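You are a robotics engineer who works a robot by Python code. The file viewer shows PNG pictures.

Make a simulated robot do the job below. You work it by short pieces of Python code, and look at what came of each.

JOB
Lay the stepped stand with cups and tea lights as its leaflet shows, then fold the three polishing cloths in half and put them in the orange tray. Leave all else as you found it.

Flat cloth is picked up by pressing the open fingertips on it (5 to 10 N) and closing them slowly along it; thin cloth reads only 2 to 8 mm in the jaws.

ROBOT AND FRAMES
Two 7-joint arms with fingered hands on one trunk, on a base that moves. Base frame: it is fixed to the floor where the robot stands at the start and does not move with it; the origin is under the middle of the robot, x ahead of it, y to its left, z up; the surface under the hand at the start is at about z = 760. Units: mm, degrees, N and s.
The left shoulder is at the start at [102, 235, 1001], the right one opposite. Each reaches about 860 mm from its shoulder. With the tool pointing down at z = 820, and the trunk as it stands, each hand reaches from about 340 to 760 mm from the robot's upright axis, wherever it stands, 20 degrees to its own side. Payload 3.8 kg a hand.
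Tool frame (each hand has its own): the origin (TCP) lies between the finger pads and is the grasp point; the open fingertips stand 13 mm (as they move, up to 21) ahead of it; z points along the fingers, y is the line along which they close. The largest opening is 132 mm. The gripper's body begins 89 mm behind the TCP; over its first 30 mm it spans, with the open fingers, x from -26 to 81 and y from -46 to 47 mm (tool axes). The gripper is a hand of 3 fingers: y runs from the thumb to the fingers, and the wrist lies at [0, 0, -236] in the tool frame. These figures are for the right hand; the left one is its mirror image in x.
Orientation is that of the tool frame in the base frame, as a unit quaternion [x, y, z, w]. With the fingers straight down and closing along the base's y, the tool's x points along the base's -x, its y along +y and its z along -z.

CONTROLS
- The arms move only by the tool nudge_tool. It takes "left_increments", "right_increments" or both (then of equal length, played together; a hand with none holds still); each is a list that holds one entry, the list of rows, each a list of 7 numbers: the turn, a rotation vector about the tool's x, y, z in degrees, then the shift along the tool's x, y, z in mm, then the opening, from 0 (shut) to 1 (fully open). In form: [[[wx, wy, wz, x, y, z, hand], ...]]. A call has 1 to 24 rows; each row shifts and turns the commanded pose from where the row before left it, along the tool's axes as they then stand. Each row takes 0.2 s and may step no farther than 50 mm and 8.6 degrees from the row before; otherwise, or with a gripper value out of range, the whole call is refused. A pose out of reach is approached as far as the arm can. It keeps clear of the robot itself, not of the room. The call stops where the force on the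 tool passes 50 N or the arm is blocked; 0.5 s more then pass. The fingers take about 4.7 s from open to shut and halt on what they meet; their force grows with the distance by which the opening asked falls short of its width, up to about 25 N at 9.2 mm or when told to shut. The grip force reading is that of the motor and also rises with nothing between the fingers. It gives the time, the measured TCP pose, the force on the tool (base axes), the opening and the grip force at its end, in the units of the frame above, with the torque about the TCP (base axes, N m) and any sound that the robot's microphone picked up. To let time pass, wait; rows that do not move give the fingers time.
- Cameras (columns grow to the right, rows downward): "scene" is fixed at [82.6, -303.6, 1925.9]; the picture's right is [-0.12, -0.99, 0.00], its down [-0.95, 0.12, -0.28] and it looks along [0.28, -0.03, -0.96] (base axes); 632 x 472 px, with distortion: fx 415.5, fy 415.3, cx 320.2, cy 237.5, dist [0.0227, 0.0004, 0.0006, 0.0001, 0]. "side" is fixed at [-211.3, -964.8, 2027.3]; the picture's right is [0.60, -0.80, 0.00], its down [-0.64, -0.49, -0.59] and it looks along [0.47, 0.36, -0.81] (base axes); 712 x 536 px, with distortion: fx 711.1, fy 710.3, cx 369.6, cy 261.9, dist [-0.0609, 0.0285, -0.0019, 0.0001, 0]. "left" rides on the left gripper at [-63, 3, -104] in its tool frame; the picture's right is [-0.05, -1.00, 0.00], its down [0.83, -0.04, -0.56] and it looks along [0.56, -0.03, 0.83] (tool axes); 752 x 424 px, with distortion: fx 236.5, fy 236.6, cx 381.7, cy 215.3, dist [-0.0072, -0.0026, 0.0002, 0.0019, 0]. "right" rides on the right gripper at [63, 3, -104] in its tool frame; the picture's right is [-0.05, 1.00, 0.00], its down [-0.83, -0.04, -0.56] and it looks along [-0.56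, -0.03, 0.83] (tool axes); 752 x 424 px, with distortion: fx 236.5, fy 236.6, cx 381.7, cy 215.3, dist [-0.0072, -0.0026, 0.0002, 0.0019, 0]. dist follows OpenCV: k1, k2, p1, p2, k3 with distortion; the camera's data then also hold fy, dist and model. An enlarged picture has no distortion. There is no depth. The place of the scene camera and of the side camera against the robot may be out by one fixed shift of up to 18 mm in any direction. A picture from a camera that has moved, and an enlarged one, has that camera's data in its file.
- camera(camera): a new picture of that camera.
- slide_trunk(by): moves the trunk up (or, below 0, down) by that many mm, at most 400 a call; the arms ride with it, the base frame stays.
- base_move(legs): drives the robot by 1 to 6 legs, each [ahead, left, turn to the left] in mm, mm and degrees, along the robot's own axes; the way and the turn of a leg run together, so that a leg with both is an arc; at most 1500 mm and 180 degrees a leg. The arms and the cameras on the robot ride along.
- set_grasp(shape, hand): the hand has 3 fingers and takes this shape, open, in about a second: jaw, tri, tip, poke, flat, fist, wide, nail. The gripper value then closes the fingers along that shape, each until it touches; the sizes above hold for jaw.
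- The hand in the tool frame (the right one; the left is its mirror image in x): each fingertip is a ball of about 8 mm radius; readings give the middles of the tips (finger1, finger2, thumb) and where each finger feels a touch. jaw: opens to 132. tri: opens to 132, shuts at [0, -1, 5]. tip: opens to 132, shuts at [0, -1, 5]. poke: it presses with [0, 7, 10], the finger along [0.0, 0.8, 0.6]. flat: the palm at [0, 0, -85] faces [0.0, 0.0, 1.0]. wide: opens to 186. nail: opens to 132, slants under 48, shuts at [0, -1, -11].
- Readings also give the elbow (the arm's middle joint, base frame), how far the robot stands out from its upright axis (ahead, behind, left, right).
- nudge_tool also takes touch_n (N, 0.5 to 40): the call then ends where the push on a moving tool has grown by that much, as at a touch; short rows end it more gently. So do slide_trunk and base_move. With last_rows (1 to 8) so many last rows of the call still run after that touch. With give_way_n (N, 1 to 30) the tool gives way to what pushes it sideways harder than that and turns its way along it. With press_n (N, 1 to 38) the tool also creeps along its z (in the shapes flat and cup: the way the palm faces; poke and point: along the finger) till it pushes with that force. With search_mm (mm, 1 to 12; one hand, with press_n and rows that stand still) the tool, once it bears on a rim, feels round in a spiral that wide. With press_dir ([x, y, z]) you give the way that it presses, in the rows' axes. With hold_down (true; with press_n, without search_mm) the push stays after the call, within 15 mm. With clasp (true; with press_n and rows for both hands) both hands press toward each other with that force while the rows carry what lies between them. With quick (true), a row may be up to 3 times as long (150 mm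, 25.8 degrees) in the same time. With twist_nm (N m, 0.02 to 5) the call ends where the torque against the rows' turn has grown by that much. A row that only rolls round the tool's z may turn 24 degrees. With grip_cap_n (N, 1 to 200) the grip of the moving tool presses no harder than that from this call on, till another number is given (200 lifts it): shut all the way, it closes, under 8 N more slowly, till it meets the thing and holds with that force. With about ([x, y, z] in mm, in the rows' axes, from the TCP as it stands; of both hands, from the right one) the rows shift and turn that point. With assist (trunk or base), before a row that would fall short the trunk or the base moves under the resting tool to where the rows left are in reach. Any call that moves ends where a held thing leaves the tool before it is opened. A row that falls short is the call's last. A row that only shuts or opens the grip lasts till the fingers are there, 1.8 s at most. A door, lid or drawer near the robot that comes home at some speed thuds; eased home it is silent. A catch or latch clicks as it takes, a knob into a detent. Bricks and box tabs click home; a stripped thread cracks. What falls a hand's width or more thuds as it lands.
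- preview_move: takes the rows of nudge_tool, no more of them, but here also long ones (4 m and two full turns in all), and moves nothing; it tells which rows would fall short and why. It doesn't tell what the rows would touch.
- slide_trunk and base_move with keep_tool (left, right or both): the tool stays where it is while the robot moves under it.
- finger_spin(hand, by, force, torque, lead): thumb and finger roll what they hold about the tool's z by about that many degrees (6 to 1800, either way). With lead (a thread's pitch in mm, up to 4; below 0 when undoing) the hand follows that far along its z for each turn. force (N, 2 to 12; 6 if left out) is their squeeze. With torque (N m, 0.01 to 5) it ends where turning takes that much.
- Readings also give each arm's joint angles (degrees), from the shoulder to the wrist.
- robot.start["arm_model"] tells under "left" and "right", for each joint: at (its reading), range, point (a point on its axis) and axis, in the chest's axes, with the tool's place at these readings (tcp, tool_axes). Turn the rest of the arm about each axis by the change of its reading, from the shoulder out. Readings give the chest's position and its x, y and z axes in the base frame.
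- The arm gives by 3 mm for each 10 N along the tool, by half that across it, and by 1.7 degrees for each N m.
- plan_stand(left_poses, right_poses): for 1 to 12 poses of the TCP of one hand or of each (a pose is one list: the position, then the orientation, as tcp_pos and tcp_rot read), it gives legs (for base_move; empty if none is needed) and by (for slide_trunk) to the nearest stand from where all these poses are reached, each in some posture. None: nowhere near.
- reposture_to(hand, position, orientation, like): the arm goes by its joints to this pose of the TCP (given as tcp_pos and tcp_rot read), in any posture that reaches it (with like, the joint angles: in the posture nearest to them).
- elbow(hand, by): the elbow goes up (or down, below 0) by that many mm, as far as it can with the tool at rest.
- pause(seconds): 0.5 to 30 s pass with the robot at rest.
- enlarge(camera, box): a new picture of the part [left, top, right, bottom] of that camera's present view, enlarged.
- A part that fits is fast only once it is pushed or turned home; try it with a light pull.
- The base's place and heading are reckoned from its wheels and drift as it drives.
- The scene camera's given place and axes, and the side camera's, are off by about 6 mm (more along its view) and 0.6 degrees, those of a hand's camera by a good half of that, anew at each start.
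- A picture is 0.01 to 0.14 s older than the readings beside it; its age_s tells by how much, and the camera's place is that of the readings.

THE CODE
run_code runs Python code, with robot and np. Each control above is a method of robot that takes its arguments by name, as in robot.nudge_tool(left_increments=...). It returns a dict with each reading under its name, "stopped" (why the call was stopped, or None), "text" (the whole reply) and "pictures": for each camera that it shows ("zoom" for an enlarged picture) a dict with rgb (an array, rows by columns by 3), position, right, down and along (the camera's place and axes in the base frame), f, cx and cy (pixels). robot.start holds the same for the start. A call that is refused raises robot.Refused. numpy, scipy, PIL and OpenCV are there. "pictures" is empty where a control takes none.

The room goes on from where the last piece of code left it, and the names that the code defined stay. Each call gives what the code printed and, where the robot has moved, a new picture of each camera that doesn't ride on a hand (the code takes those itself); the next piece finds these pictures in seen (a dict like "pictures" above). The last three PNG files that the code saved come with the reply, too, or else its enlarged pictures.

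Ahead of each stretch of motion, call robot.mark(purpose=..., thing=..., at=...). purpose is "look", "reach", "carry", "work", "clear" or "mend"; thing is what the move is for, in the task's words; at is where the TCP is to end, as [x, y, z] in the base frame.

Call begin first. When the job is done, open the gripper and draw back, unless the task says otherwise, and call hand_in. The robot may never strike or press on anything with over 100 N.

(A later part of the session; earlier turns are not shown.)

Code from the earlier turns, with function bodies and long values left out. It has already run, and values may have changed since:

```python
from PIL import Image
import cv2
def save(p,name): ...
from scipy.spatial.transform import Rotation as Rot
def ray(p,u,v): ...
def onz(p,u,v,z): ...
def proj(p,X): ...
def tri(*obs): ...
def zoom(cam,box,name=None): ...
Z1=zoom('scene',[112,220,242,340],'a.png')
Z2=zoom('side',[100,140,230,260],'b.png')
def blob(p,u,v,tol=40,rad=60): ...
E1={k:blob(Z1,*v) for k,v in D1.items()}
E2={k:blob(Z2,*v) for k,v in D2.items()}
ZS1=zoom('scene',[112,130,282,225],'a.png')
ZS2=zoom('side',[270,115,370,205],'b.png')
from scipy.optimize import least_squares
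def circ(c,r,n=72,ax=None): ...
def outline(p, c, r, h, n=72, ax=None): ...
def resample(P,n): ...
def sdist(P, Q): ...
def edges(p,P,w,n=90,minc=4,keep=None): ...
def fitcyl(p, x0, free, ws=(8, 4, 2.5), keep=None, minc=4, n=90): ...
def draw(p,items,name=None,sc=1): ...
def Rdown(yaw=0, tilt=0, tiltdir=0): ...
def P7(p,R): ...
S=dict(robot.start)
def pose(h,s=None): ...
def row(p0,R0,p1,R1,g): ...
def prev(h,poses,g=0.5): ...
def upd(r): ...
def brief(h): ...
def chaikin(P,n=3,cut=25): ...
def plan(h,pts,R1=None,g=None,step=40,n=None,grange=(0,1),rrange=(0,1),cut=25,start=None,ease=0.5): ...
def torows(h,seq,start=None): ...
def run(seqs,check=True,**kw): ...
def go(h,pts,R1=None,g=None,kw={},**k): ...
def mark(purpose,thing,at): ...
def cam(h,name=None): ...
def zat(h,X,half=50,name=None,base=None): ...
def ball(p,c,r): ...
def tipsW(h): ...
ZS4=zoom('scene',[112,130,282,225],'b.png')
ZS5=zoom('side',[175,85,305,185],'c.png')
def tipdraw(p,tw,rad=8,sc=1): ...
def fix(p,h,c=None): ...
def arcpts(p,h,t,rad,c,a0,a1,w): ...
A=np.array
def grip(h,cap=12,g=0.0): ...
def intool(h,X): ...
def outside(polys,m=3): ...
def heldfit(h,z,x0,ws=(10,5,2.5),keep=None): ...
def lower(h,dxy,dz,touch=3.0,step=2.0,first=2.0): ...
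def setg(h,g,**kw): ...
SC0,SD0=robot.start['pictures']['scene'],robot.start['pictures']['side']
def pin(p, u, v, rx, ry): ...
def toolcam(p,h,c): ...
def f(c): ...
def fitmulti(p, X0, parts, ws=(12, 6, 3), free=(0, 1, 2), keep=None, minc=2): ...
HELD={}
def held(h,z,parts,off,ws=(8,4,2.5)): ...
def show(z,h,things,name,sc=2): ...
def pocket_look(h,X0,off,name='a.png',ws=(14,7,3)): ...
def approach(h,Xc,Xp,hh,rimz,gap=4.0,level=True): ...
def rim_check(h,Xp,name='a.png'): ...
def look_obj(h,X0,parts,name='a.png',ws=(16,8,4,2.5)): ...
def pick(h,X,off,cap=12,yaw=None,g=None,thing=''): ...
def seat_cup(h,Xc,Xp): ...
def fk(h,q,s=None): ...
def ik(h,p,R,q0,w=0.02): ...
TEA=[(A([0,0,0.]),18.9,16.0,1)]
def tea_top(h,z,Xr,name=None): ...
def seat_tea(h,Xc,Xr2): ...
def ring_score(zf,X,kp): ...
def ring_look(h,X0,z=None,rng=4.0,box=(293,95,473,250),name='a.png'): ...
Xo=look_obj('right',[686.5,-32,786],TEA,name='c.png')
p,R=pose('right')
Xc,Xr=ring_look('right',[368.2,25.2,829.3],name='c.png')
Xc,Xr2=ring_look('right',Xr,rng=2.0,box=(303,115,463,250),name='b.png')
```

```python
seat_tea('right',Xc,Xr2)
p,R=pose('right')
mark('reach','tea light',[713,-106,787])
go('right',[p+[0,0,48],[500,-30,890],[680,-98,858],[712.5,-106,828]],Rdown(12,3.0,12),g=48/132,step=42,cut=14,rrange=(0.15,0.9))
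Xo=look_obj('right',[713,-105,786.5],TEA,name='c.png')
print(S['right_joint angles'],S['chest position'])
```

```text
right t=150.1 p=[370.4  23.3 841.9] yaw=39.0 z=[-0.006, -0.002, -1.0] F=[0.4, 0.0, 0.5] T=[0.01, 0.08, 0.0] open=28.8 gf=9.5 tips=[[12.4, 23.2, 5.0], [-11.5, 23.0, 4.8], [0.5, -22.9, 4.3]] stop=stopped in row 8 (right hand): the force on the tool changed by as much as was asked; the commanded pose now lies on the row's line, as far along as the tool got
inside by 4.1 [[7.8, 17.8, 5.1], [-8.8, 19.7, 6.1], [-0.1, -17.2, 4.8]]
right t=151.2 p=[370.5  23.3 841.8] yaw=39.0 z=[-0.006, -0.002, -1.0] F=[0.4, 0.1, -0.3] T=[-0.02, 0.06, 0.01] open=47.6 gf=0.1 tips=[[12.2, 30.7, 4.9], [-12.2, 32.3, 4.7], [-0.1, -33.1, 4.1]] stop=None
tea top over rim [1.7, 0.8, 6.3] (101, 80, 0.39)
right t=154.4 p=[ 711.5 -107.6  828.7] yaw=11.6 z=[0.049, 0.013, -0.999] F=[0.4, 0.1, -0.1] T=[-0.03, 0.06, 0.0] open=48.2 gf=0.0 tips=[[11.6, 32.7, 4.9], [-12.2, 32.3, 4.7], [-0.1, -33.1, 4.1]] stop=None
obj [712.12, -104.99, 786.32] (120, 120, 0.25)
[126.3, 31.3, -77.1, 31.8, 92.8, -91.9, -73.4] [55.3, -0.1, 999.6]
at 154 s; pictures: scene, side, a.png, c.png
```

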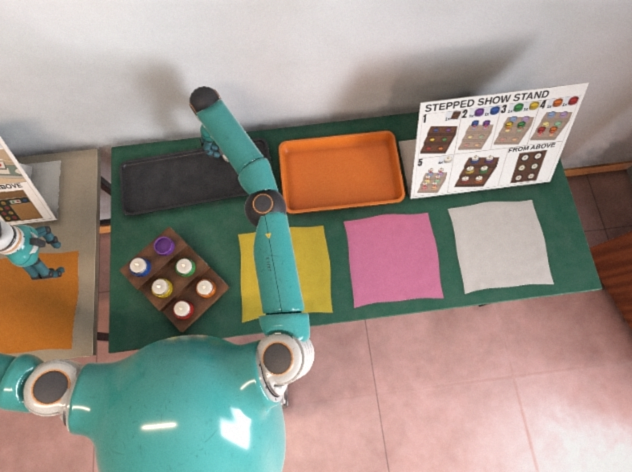

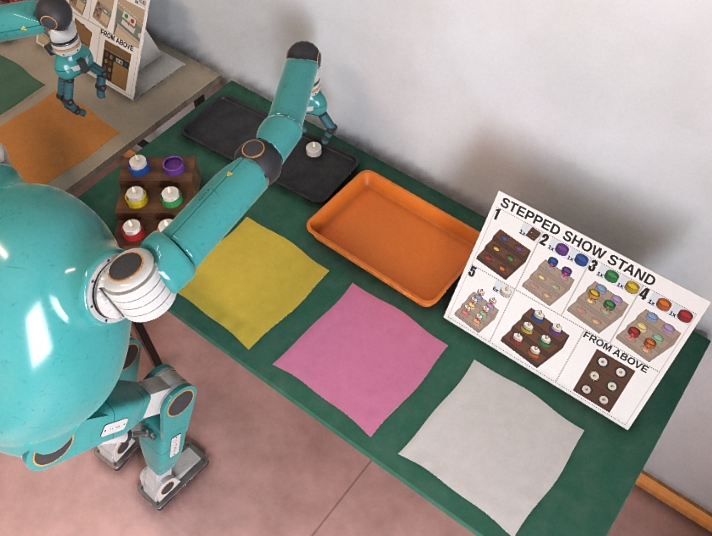

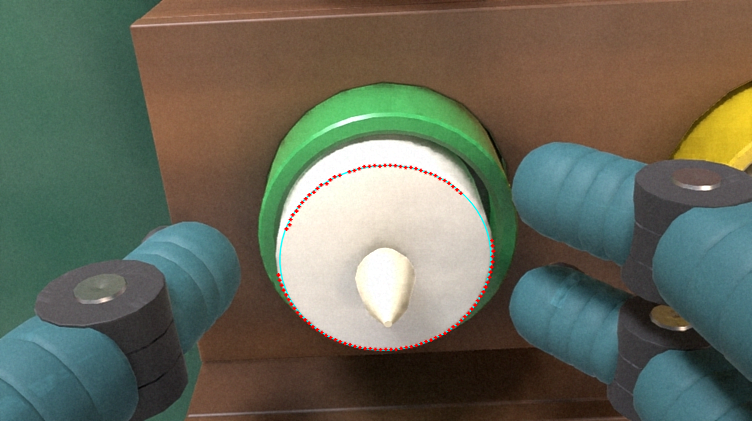

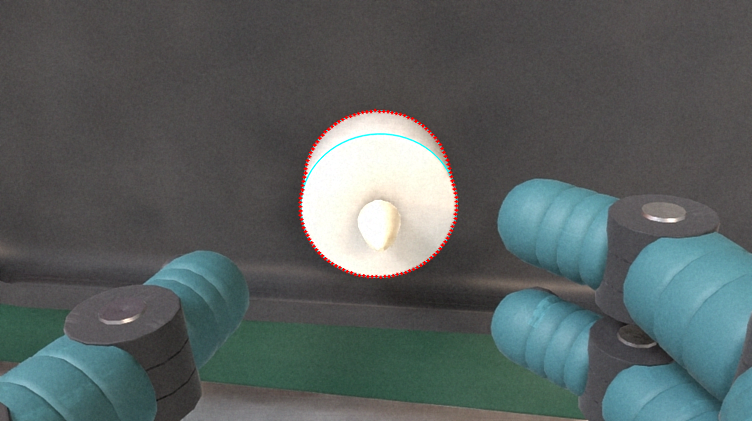

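```python
Rg=Rdown(12,2.9,12); t=Xo-Rg.apply([0.2,1.5,0.7])
go('right',[t+[0,0,22],t],Rg,step=13,cut=8)
assert not S['stopped'] and np.linalg.norm(S['right_ft_force'])<2.5
grip('right',9); print(S.get('right_touch'))
assert 26<S['right_opening']<34
p,R=pose('right')
mark('carry','tea light',[428.5,69.5,866])
r=go('right',[p+[-2,0,48],[580,-30,905],[432,73,910]],Rot.from_euler('z',27,degrees=True)*R,step=42,rrange=(0.12,1))
HELD['right']=A([0.2,1.8,0.8])
Xc,Xr=ring_look('right',[427,70.8,854.2],name='c.png')
assert np.linalg.norm(Xr[:2]-[427,70.8])<3
approach('right',Xc,Xr,16,Xr[2],gap=4,level=False)
Xc,Xr2=ring_look('right',Xr,rng=2.0,box=(303,115,463,250),name='b.png')
```

```text
right t=155.7 p=[ 713.1 -107.   786.4] yaw=12.1 z=[0.049, 0.011, -0.999] F=[0.2, -0.3, 0.4] T=[0.04, 0.05, 0.01] open=48.2 gf=0.1 tips=[[11.6, 32.7, 4.9], [-12.2, 32.3, 4.7], [-0.1, -33.1, 4.1]] stop=None
right t=157.3 p=[ 712.9 -107.1  787.2] yaw=12.1 z=[0.049, 0.011, -0.999] F=[0.3, -0.1, 0.5] T=[0.03, 0.06, 0.01] open=31.1 gf=6.6 tips=[[11.8, 21.9, 5.7], [-12.2, 23.5, 4.5], [0.3, -24.5, 4.3]] stop=None
[[8.3, 17.2, 6.5], [-9.0, 17.2, 4.8], [0.2, -18.5, 4.6]]
right t=160.1 p=[431.5  73.9 908.2] yaw=39.1 z=[0.041, 0.029, -0.999] F=[0.5, 0.2, 0.0] T=[-0.04, 0.08, 0.01] open=30.8 gf=9.3 tips=[[11.8, 21.9, 5.7], [-12.2, 23.5, 4.5], [0.2, -24.3, 4.2]] stop=None
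held [430.74, 74.19, 907.71] (95, 94, 0.25) in tool [0.43, 0.71, 0.47]
grid [427.   70.8 854.2] 75.7 ring [427.14, 70.94, 854.2] (135, 80, 0.76) corr [-3.6, -3.25] to rim 37.5
right t=161.4 p=[427.7  70.1 874.9] yaw=39.1 z=[0.045, 0.029, -0.999] F=[0.1, -0.1, 0.2] T=[0.01, 0.03, 0.0] open=30.8 gf=8.5 tips=[[11.8, 21.9, 5.7], [-12.2, 23.5, 4.5], [0.2, -24.3, 4.2]] stop=None
held [427.13, 70.72, 874.22] (101, 92, 0.22) in tool [0.09, 0.85, 0.67]
grid [426.1  71.9 854.2] 72.1 ring [426.8, 71.78, 854.2] (59, 42, 0.61) corr [-0.33, 1.06] to rim 4.0
at 161 s; pictures: scene, side, c.png, b.png
```

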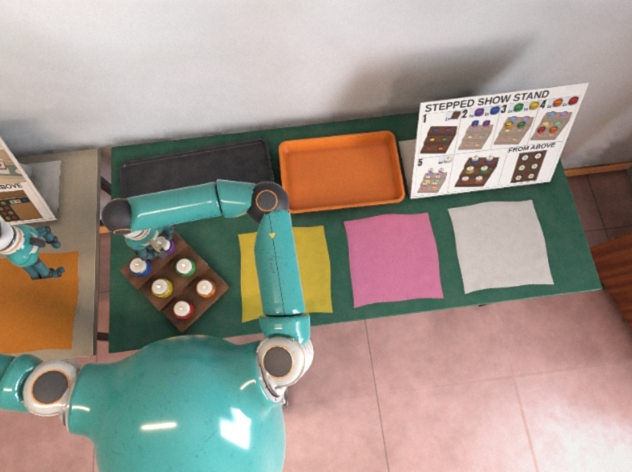

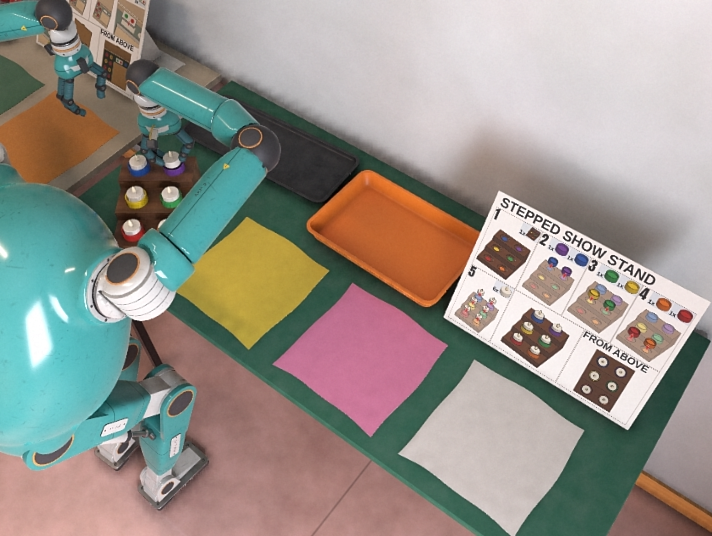

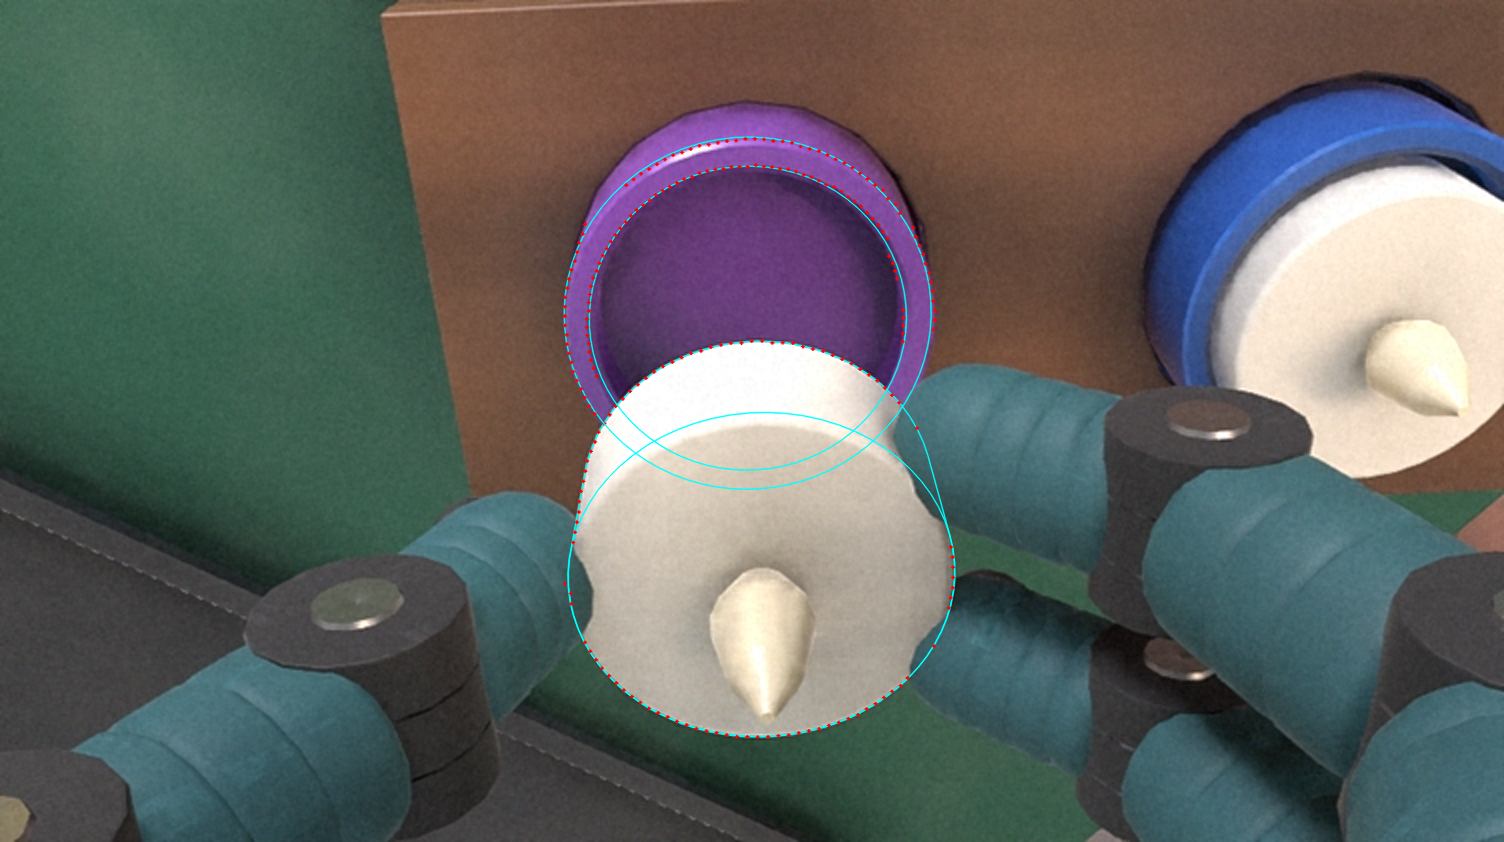

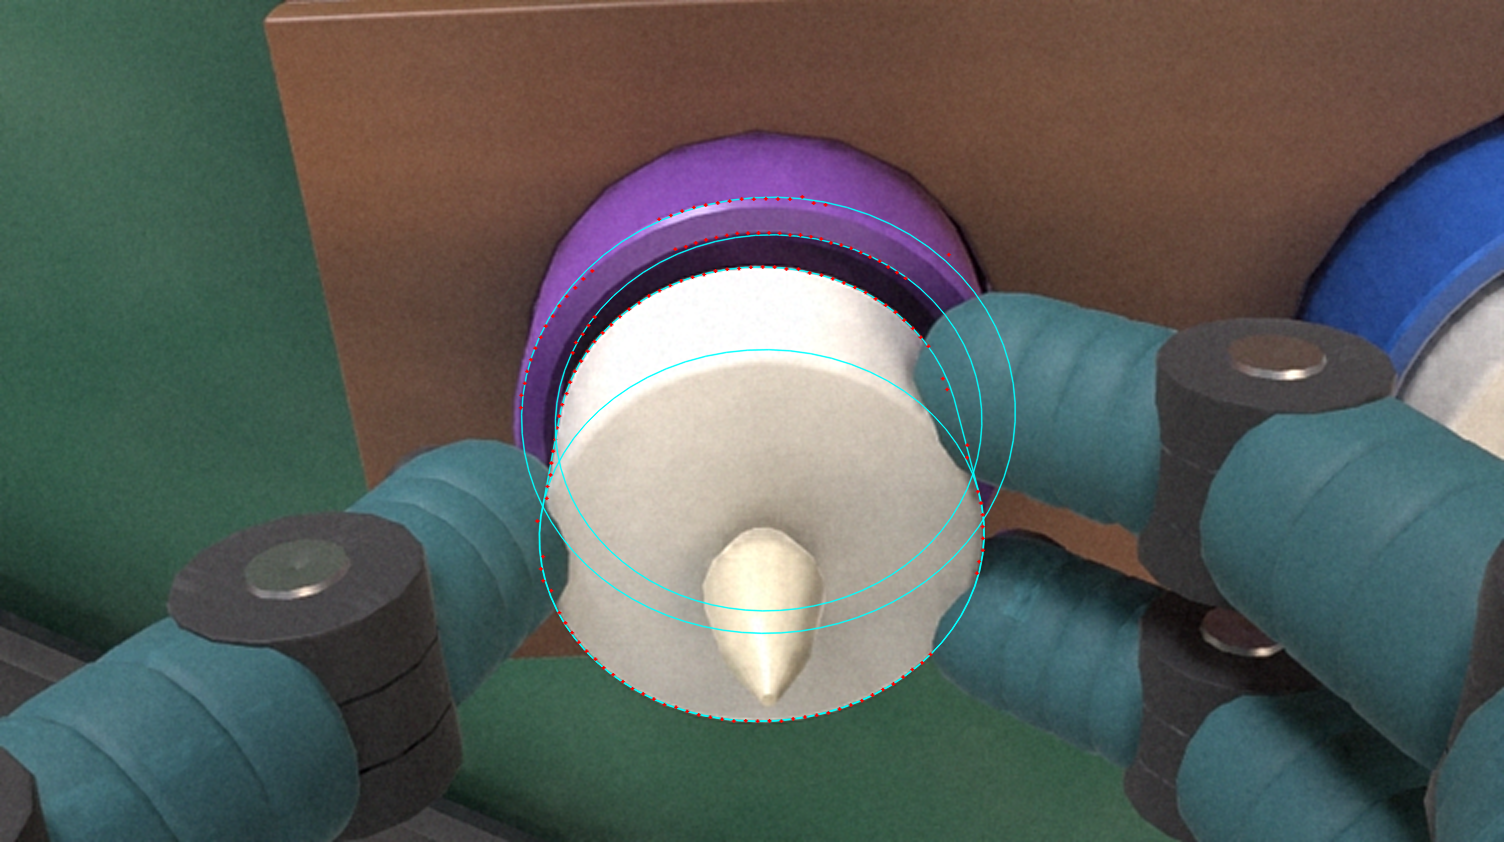

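```python
Xr2=A([427.3,71.1,854.2])
seat_tea('right',Xc,Xr2)
SCc=zoom('scene',[225,115,565,335],'b.png'); SDc=zoom('side',[160,160,600,536],'c.png')
```

```text
right t=163.3 p=[427.9  70.7 867.6] yaw=39.1 z=[0.043, 0.028, -0.999] F=[0.2, -0.1, 0.5] T=[0.01, 0.05, 0.0] open=30.8 gf=8.8 tips=[[12.2, 21.0, 4.7], [-12.2, 23.5, 4.5], [0.2, -24.3, 4.2]] stop=stopped in row 7 (right hand): the force on the tool changed by as much as was asked; the commanded pose now lies on the row's line, as far along as the tool got
inside by 3.3 [[9.1, 17.6, 6.1], [-8.7, 17.3, 5.7], [0.8, -18.1, 3.8]]
right t=164.5 p=[427.9  70.8 867.4] yaw=39.1 z=[0.043, 0.028, -0.999] F=[0.3, 0.0, 0.0] T=[0.0, 0.04, 0.02] open=46.8 gf=0.1 tips=[[11.9, 30.2, 4.8], [-12.5, 30.2, 4.9], [-0.3, -31.9, 3.4]] stop=None
tea top over rim [1.2, 0.1, 7.2] (103, 82, 0.4)
at 165 s; pictures: scene, side, a.png, b.png, c.png
```

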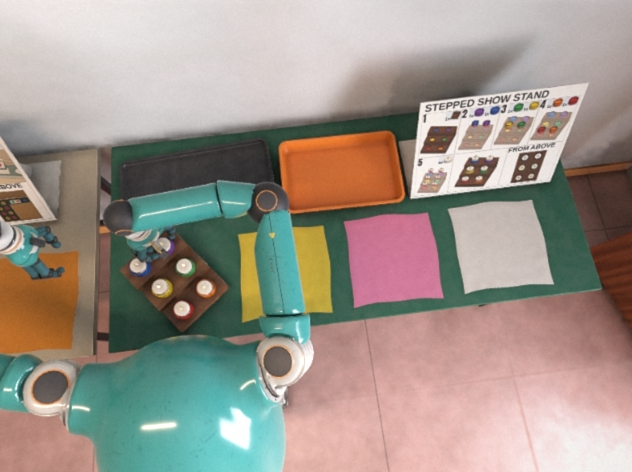

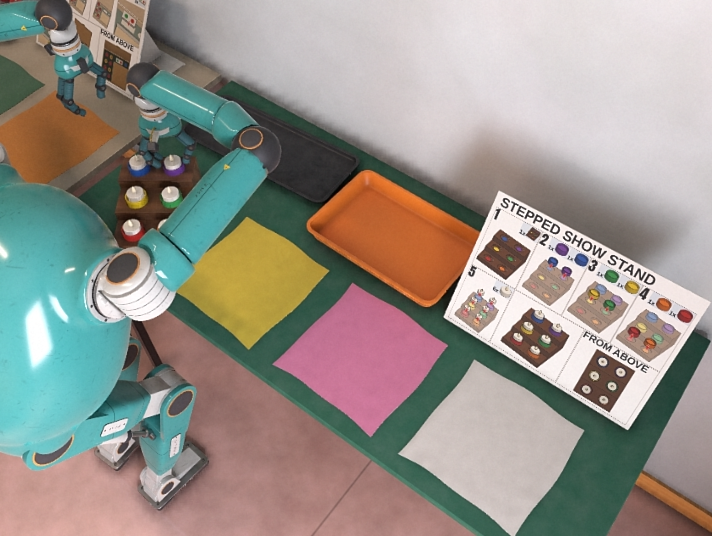

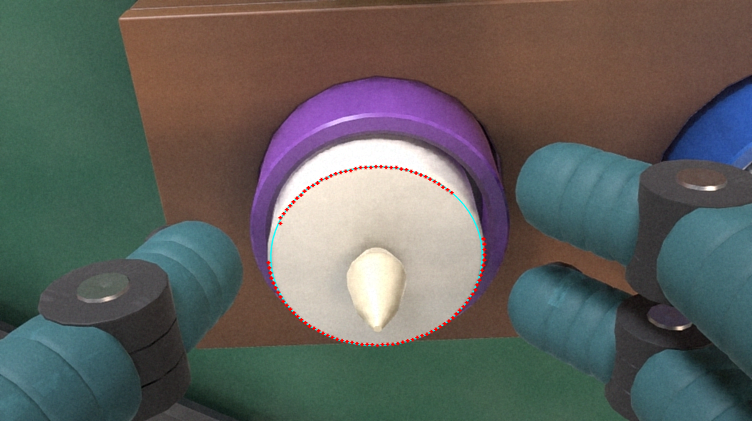

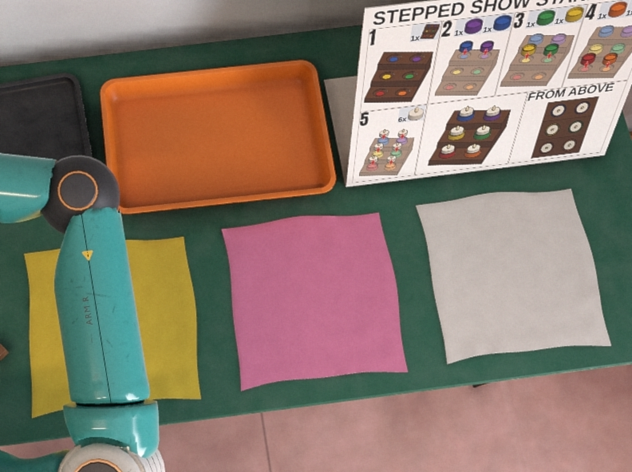

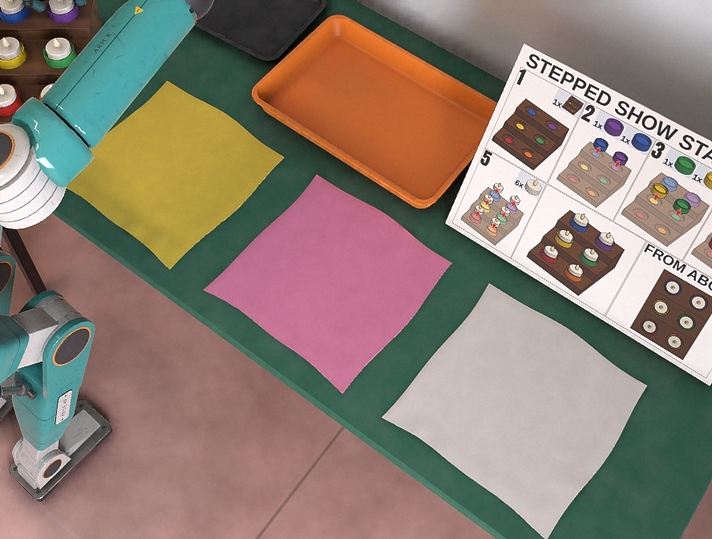

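```python
def fixw(p,c):
    q=dict(p); q['position']=np.array(p['position'])+c[:3]; dR=Rot.from_rotvec(np.radians(c[3:6]))
    for k in('right','down','along'): q[k]=dR.apply(p[k])
    return q
known=[]
PK=dict(purple=(427.5,71.2,833),blue=(378.2,133.2,833),green=(368.6,25,808.2),yellow=(319.4,87,808.2),red=(260.2,41.5,783.3),orange=(309.6,-21.2,783.3))
for k in E1: known.append((0,Z1,E1[k][0],PK[k]))
for k in E2: known.append((1,Z2,E2[k][0],PK[k]))
known+=[(1,ZS2,proj(ZS2,[700.7,-165,793])[0],(703.4,-172.2,791.6)),(1,ZS2,proj(ZS2,[619.3,-173.4,793])[0],(621.5,-181.2,791.2)),(1,ZS5,proj(ZS5,[618.8,44.9,793])[0],(621,38,791.4))]
for uv,X in [((534,233),(621.5,-181.2,791.2)),((258,267),(621,38,791.4))]:
    x,_,st=fitcyl(ZS4,[*onz(ZS4,*uv,791),23.85,21.2],[0,1]); known.append((0,ZS4,proj(ZS4,x[:3])[0],X))
x,_,st=fitcyl(ZS1,[*onz(ZS1,516,144,791),23.85,21.2],[0,1]); known.append((0,ZS1,proj(ZS1,x[:3])[0],(703.4,-172.2,791.6)))
CC={'yFL':((24,254),(167,81)),'yFR':((184,237),(284,157)),'yNR':((201,399),(170,269)),
    'pFL':((222,229),(317,175)),'pFR':((378,213),(452,264)),'pNR':((407,372),(343,393)),'pNL':((241,390),(204,290)),
    'wFL':((416,206),(489,284)),'wFR':((570,189),(647,385)),'wNL':((447,364),(382,417))}
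names=list(CC)
def f(v):
    c=[v[:6],v[6:12]]; zt=v[12]; P=v[13:].reshape(-1,2); r=[]
    for i,p,uv,X in known:
        q=fixw(p,c[i]); r+=list((proj(q,X)[0]-uv)*np.linalg.norm(q['position']-X)/p['f']/1.0)
    for nm,xy in zip(names,P):
        X=np.r_[xy,zt]
        for i,p in enumerate((SCc,SDc)):
            q=fixw(p,c[i]); r+=list((proj(q,X)[0]-CC[nm][i])*np.linalg.norm(q['position']-X)/p['f']/1.5)
    return np.r_[r,c[0][:3]/12,c[1][:3]/12,(c[0][:3]-c[1][:3])/7,c[0][3:]/0.5,c[1][3:]/0.5,(zt-766)/3]
v0=np.r_[np.zeros(12),766,np.concatenate([onz(SCc,*CC[n][0],766)[:2] for n in names])]
s=least_squares(f,v0); CW={'scene':s.x[:6],'side':s.x[6:12]}; ZT=s.x[12]
print(CW,ZT,np.abs(s.fun).max())
COR=dict(zip(names,s.x[13:].reshape(-1,2)))
sc_=fixw(SCc,CW['scene']); sd_=fixw(SDc,CW['side'])
COR['yNL']=onz(sc_,33,418,ZT)[:2]; COR['wNR']=onz(sc_,611,346,ZT)[:2]
for k in sorted(COR): print(k,COR[k])
print('leaflet BL',tri((sc_,347,186),(sd_,446,223)))
s0=fixw(SC0,CW['scene']); d0=fixw(SD0,CW['side'])
print('leaflet TL',tri((s0,420,104),(d0,499,191)),'TR',tri((s0,588,83),(d0,711,301)),'BR',tri((s0,550,181),(d0,628,430)))
print('table front',onz(s0,110,352,ZT),onz(s0,601,289,ZT),'back',onz(s0,112,147,ZT),onz(s0,410,113,ZT))
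ZO1=zoom('scene',[268,120,418,222],'a.png'); ZO2=zoom('side',[295,160,490,315],'b.png')
```

```text
{'scene': array([ 2.3, -8. , -6.5,  0.2, -0.2, -0.2]), 'side': array([-1. , -7.8, -0. , -0.1, -0.1,  0.1])} 765.6638774868433 0.9940755947913056
pFL [ 461.2 -423.2]
pFR [ 456.3 -671.4]
pNL [ 209.9 -416.4]
pNR [ 205.8 -664.3]
wFL [ 460.4 -732. ]
wFR [ 458.1 -979.9]
wNL [ 210.1 -725.1]
wNR [ 205.5 -974.1]
yFL [ 459.9 -113.1]
yFR [ 456.2 -362.3]
yNL [ 208.2 -108.6]
yNR [ 205.  -355.8]
leaflet BL (array([ 505.3, -629. ,  771.3]), [0.5, 0.5])
leaflet TL (array([ 654.6, -626.9, 1026.8]), [0.7, 0.7]) TR (array([  655.9, -1044.7,  1029.9]), [1.0, 1.0]) BR (array([  506. , -1046.4,   771.6]), [0.9, 0.9])
table front [176.5 246.6 765.7] [  176.9 -1097.6   765.7] back [790.5 250.7 765.7] [ 792.3 -681.4  765.7]
at 165 s; pictures: a.png, b.png
```

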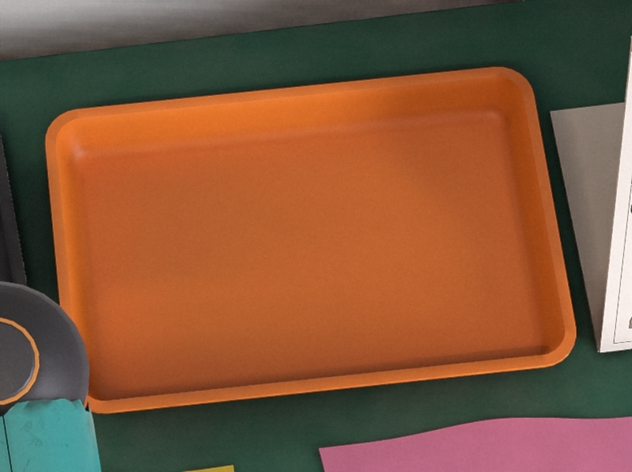

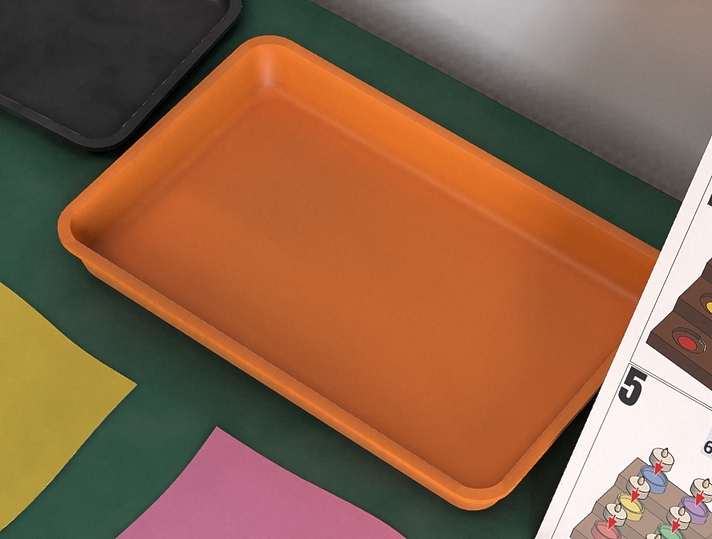

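```python
a=fixw(ZO1,CW['scene']); b=fixw(ZO2,CW['side'])
print('rim corners FL',tri((a,53,118),(b,267,35)),'NR',tri((a,569,356),(b,475,510)))
for zz in (800,805,810):
    print(zz,'scene',[onz(a,*uv,zz)[:2].round(0).tolist() for uv in [(300,87),(300,397),(53,200),(556,200)]],'side',[onz(b,*uv,zz)[:2].round(0).tolist() for uv in [(500,159),(270,386),(150,122),(545,455)]])
print('floor',[onz(a,*uv,770)[:2].round(0).tolist() for uv in [(300,135),(82,200),(510,200)]],[onz(b,*uv,770)[:2].round(0).tolist() for uv in [(500,232),(180,185)]])
def topview(p,z,x0=150,x1=800,y0=-1100,y1=0,sc=1.4,name=None,grid=True):
    ys=np.arange(y1,y0,-1/sc); xs=np.arange(x1,x0,-1/sc)
    Y,X=np.meshgrid(ys,xs); uv=proj(p,np.stack([X.ravel(),Y.ravel(),np.full(X.size,z)],1)).astype(np.float32)
    im=cv2.remap(p['rgb'],uv[:,0].reshape(X.shape),uv[:,1].reshape(X.shape),cv2.INTER_CUBIC)
    if grid:
        ov=im.copy()
        for x in range(int(np.ceil(x0/50)*50),int(x1),50):
            v=int((x1-x)*sc); cv2.line(ov,(0,v),(im.shape[1],v),(255,255,255),1); cv2.putText(im,str(x),(2,v-2),0,0.4,(0,255,255),1); cv2.putText(ov,str(x),(2,v-2),0,0.4,(0,255,255),1)
        for y in range(int(np.ceil(y0/50)*50),int(y1),50):
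            u=int((y1-y)*sc); cv2.line(ov,(u,0),(u,im.shape[0]),(255,255,255),1); cv2.putText(im,str(y),(u+2,12),0,0.4,(0,255,255),1); cv2.putText(ov,str(y),(u+2,12),0,0.4,(0,255,255),1)
        im=cv2.addWeighted(im,0.7,ov,0.3,0)
    if name: Image.fromarray(im).save(name)
    return im
topview(sd_,ZT,name='a.png');
```

```text
rim corners FL (array([ 718.2, -266.5,  803. ]), [0.2, 0.2]) NR (array([ 490.2, -596.5,  802.5]), [3.2, 3.2])
800 scene [[722.0, -445.0], [488.0, -412.0], [656.0, -260.0], [611.0, -611.0]] side [[724.0, -454.0], [487.0, -444.0], [610.0, -251.0], [546.0, -607.0]]
805 scene [[719.0, -444.0], [486.0, -412.0], [653.0, -260.0], [609.0, -609.0]] side [[720.0, -456.0], [484.0, -446.0], [607.0, -254.0], [543.0, -608.0]]
810 scene [[717.0, -443.0], [484.0, -411.0], [651.0, -261.0], [606.0, -608.0]] side [[716.0, -458.0], [481.0, -449.0], [603.0, -257.0], [540.0, -610.0]]
floor [[700.0, -443.0], [669.0, -280.0], [629.0, -586.0]] [[694.0, -477.0], [599.0, -284.0]]
at 165 s; pictures: a.png
```

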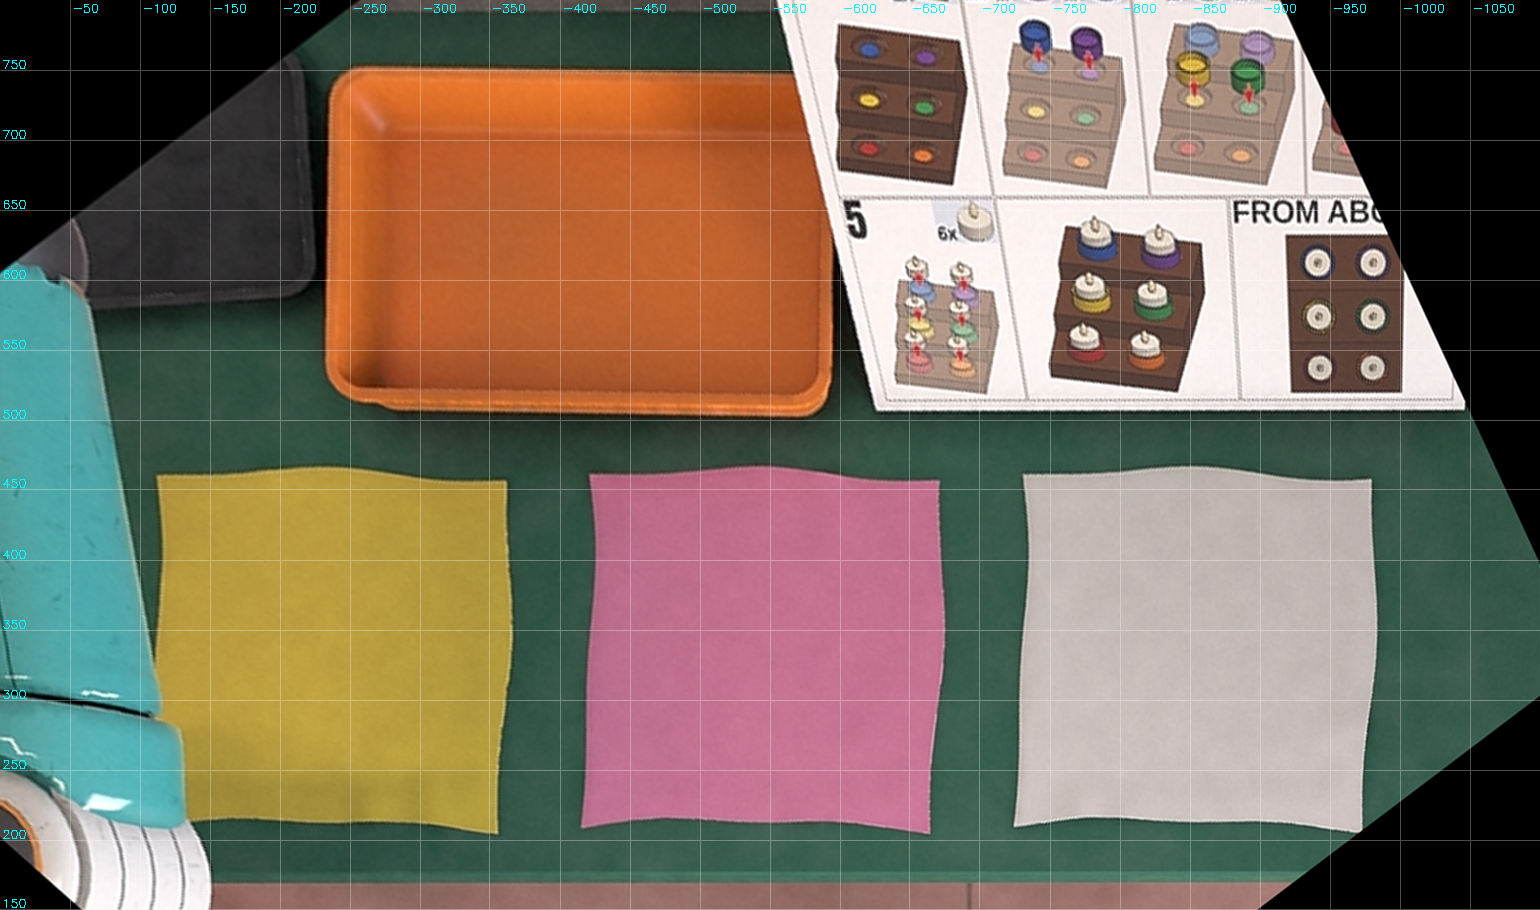

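```python
print('leg',onz(s0,482,304,0),'feet',onz(d0,207,460,0),onz(d0,160,508,0),'knee',onz(d0,185,395,420))
# reach check with rows in the present robot frame (targets shifted by the planned base move)
def prev2(seqs):
    a={}
    for h,poses in seqs.items():
        p,R=pose(h); rows=[]
        for p1,R1 in poses: rows.append(row(p,R,p1,R1,0.1)); p,R=np.array(p1,float),R1
        a[h+'_increments']=[rows]
    return robot.preview_move(**a)['text'].split('\n')[0][:400]
def clothpath(yc,by,ty=-420,by2=None):
    by2=by if by2 is None else by2; out={}
    for h,s_ in(('left',95),('right',-95)):
        out[h]=[([335,yc+s_-by,935],Rdown(90)),([335,yc+s_-by,778],Rdown(90)),([335,yc+s_-by,945],Rdown(90)),([690,ty+s_-by2,945],Rdown(90,25,0)),([690,ty+s_-by2,875],Rdown(90,25,0)),([568,ty+s_-by2,800],Rdown(90,25,0))]
    return out
print('yellow',prev2(clothpath(-236,-390)))
print('pink',prev2(clothpath(-545,-390)))
print('white',prev2(clothpath(-854,-620)))
print('white',prev2(clothpath(-854,-700,by2=-480)))
```

```text
leg [  236.5 -1067.5     0. ] feet [ 107.4 -136.4    0. ] [ -77.2 -130.2    0. ] knee [ 128.1 -148.2  420. ]
yellow left hand would fall short: row 2 (row 2: joint 4, 6 at its end (1 is at the shoulder); short by 35.0 mm and 0.0 degrees; the last pose is in reach with the trunk moved by 150.0 mm; with assist the robot looks for a place from which the rows are in reach)
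pink right hand would fall short: row 2 (row 2: joint 4, 6 at its end (1 is at the shoulder); short by 35.0 mm and 0.0 degrees; another posture of the arm reaches the last pose; with assist the robot looks for a place from which the rows are in reach)
white every row is in reach
white right hand would fall short: row 2 (row 2: joint 4, 6 at its end (1 is at the shoulder); short by 37.0 mm and 0.0 degrees; another posture of the arm reaches the last pose; with assist the robot looks for a place from which the rows are in reach)
at 165 s; pictures: scene, side
```

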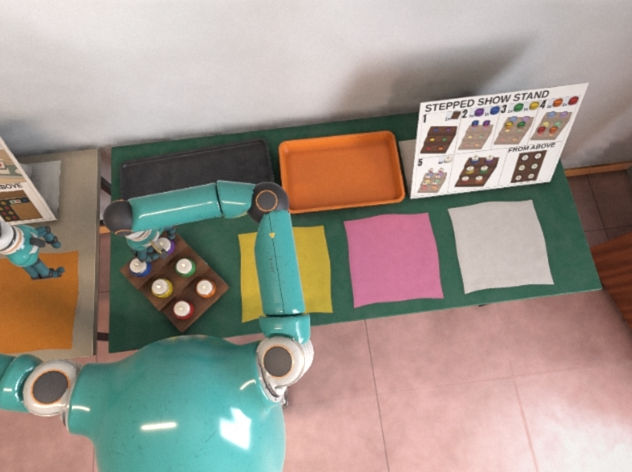

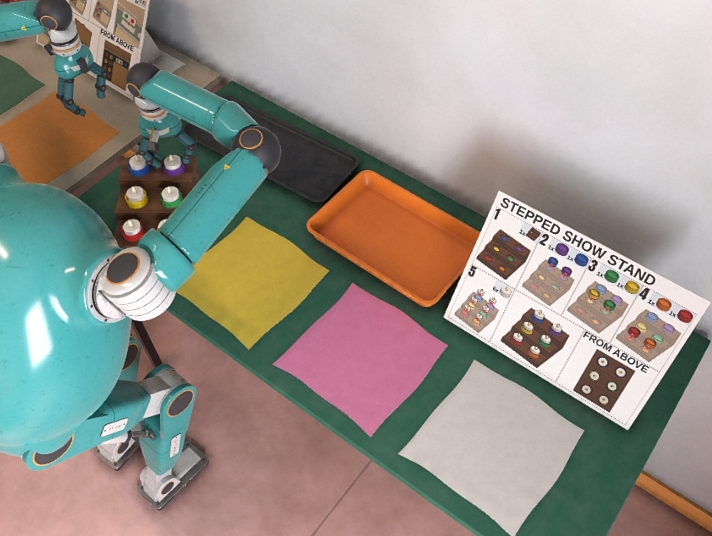

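```python
def clothpath(yc,bx,by,ty=-420,tilt=25):
    out={}
    for h,s_ in(('left',95),('right',-95)):
        out[h]=[([335-bx,yc+s_-by,935],Rdown(90)),([335-bx,yc+s_-by,850],Rdown(90)),([335-bx,yc+s_-by,775],Rdown(90)),([335-bx,yc+s_-by,925],Rdown(90)),([500-bx,(yc+ty)/2+s_-by,940],Rdown(90,tilt/2,0)),([688-bx,ty+s_-by,920],Rdown(90,tilt,0)),([688-bx,ty+s_-by,875],Rdown(90,tilt,0)),([568-bx,ty+s_-by,800],Rdown(90,tilt,0))]
    return out
for bx in (-35,-50):
    print(bx,'yellow',prev2(clothpath(-236,bx,-390)))
    print(bx,'pink',prev2(clothpath(-545,bx,-390)))
for bx,by in((-20,-580),(-10,-600),(-35,-560),(0,-620)):
    print(bx,by,'white',prev2(clothpath(-854,bx,by)))
```

```text
-35 yellow every row is in reach
-35 pink every row is in reach
-50 yellow every row is in reach
-50 pink every row is in reach
-20 -580 white every row is in reach
-10 -600 white every row is in reach
-35 -560 white every row is in reach
0 -620 white every row is in reach
at 165 s; pictures: scene, side
```

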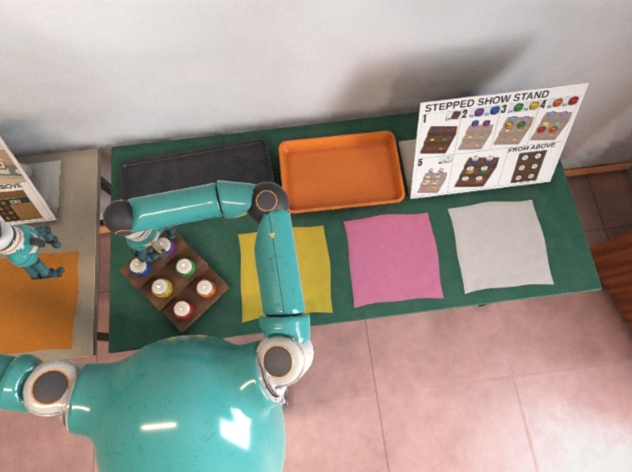

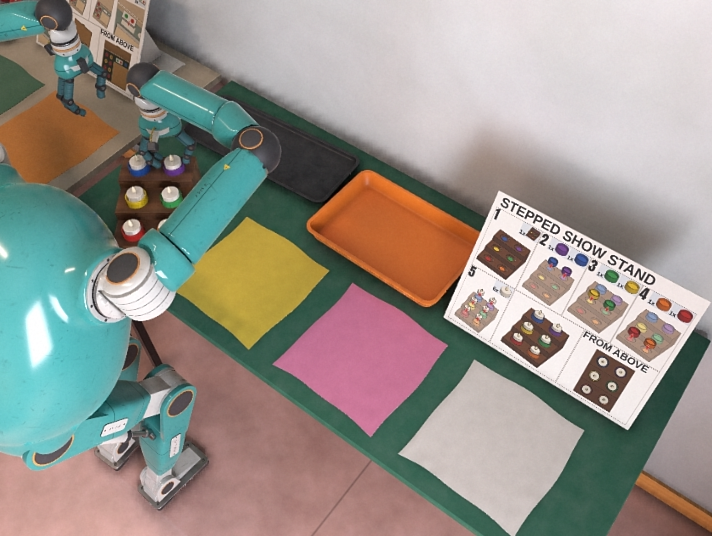

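```python
p,R=pose('right')
mark('clear','tea light',[385,59,935])
go('right',[p+[0,0,45],[385,59,935]],Rdown(90),step=40,cut=14,rrange=(0.3,1))
mark('reach','yellow polishing cloth',[335,-331,780])
r=upd(robot.base_move(legs=[[-45,-390,0]])); print(r['text'])
```

```text
right t=167.5 p=[385.2  58.7 935.4] yaw=89.9 z=[0.006, 0.003, -1.0] F=[0.4, -0.1, -0.2] T=[0.02, 0.08, 0.0] open=47.0 gf=0.1 tips=[[12.6, 32.0, 4.2], [-12.5, 30.2, 4.9], [-0.3, -31.9, 3.4]] stop=None
time_s: 171.7
left_tcp_pos: [357.0, -86.5, 935.1]
left_tcp_rot: [0.708, -0.706, -0.001, -0.001]
left_ft_force: [0.0, 0.1, 0.5]
left_wrist_torque: [-0.01, -0.01, 0.0]
left_opening: 46.8
left_gripper_force: 0.0
left_shape: jaw
left_fingertips: [[-12.0, 30.9, 6.2], [13.0, 31.9, 5.4], [-0.1, -32.9, 3.9]]
left_joint angles: [120.3, 100.2, -59.4, 123.3, -64.1, 102.6, 55.8]
left_elbow: [173.0, 135.0, 1095.1]
right_tcp_pos: [343.2, -328.1, 935.1]
right_tcp_rot: [0.708, -0.706, 0.001, -0.002]
right_ft_force: [0.2, -0.2, -0.3]
right_wrist_torque: [0.04, 0.03, -0.01]
right_opening: 47.0
right_gripper_force: 0.0
right_shape: jaw
right_fingertips: [[12.6, 32.0, 4.2], [-12.5, 30.2, 4.9], [-0.3, -31.9, 3.4]]
right_joint angles: [135.1, 34.4, -63.1, 102.1, 108.0, -101.9, -78.6]
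right_elbow: [373.1, -617.2, 1100.9]
trunk travel left (down, up): [-299.0, 183.0]
robot x, y, heading: [-42.6, -386.9, 0.2]
stands out: [480.0, 290.0, 590.0, 310.0]
chest position: [13.8, -389.0, 1000.8]
chest axes: [[0.8427, 0.0053, -0.5384], [-0.0061, 1.0, 0.0002], [0.5384, 0.0031, 0.8427]]
at 172 s; pictures: scene, side
```

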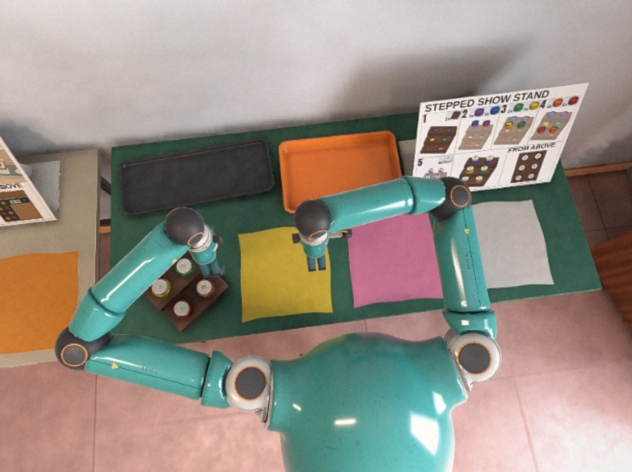

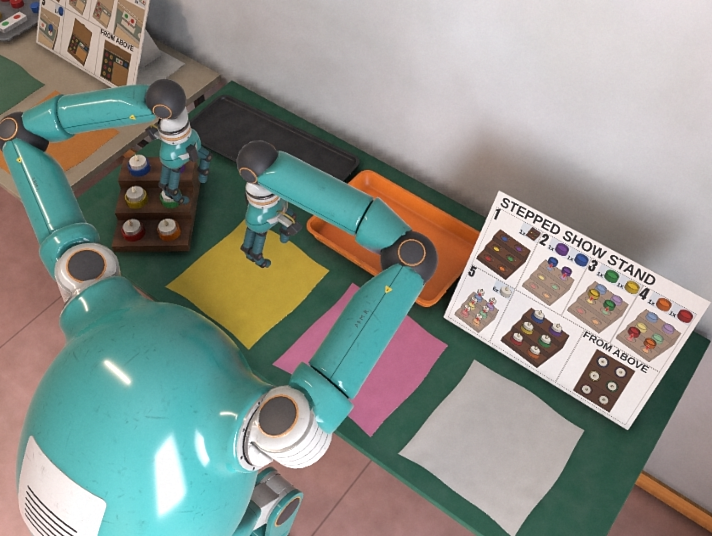

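```python
PL=cam('left'); PR=cam('right')
Image.fromarray(np.vstack([PL['rgb'],PR['rgb']])).save('a.png')
a=topview(fix(PL,'left'),766,x0=170,x1=520,y0=-450,y1=-50,sc=2); b=topview(fix(PR,'right'),766,x0=170,x1=520,y0=-450,y1=-50,sc=2)
Image.fromarray(np.hstack([a,b])).save('b.png')
zoom('side',[100,140,230,260],'c.png');
```

```text
at 172 s; pictures: a.png, b.png, c.png
```

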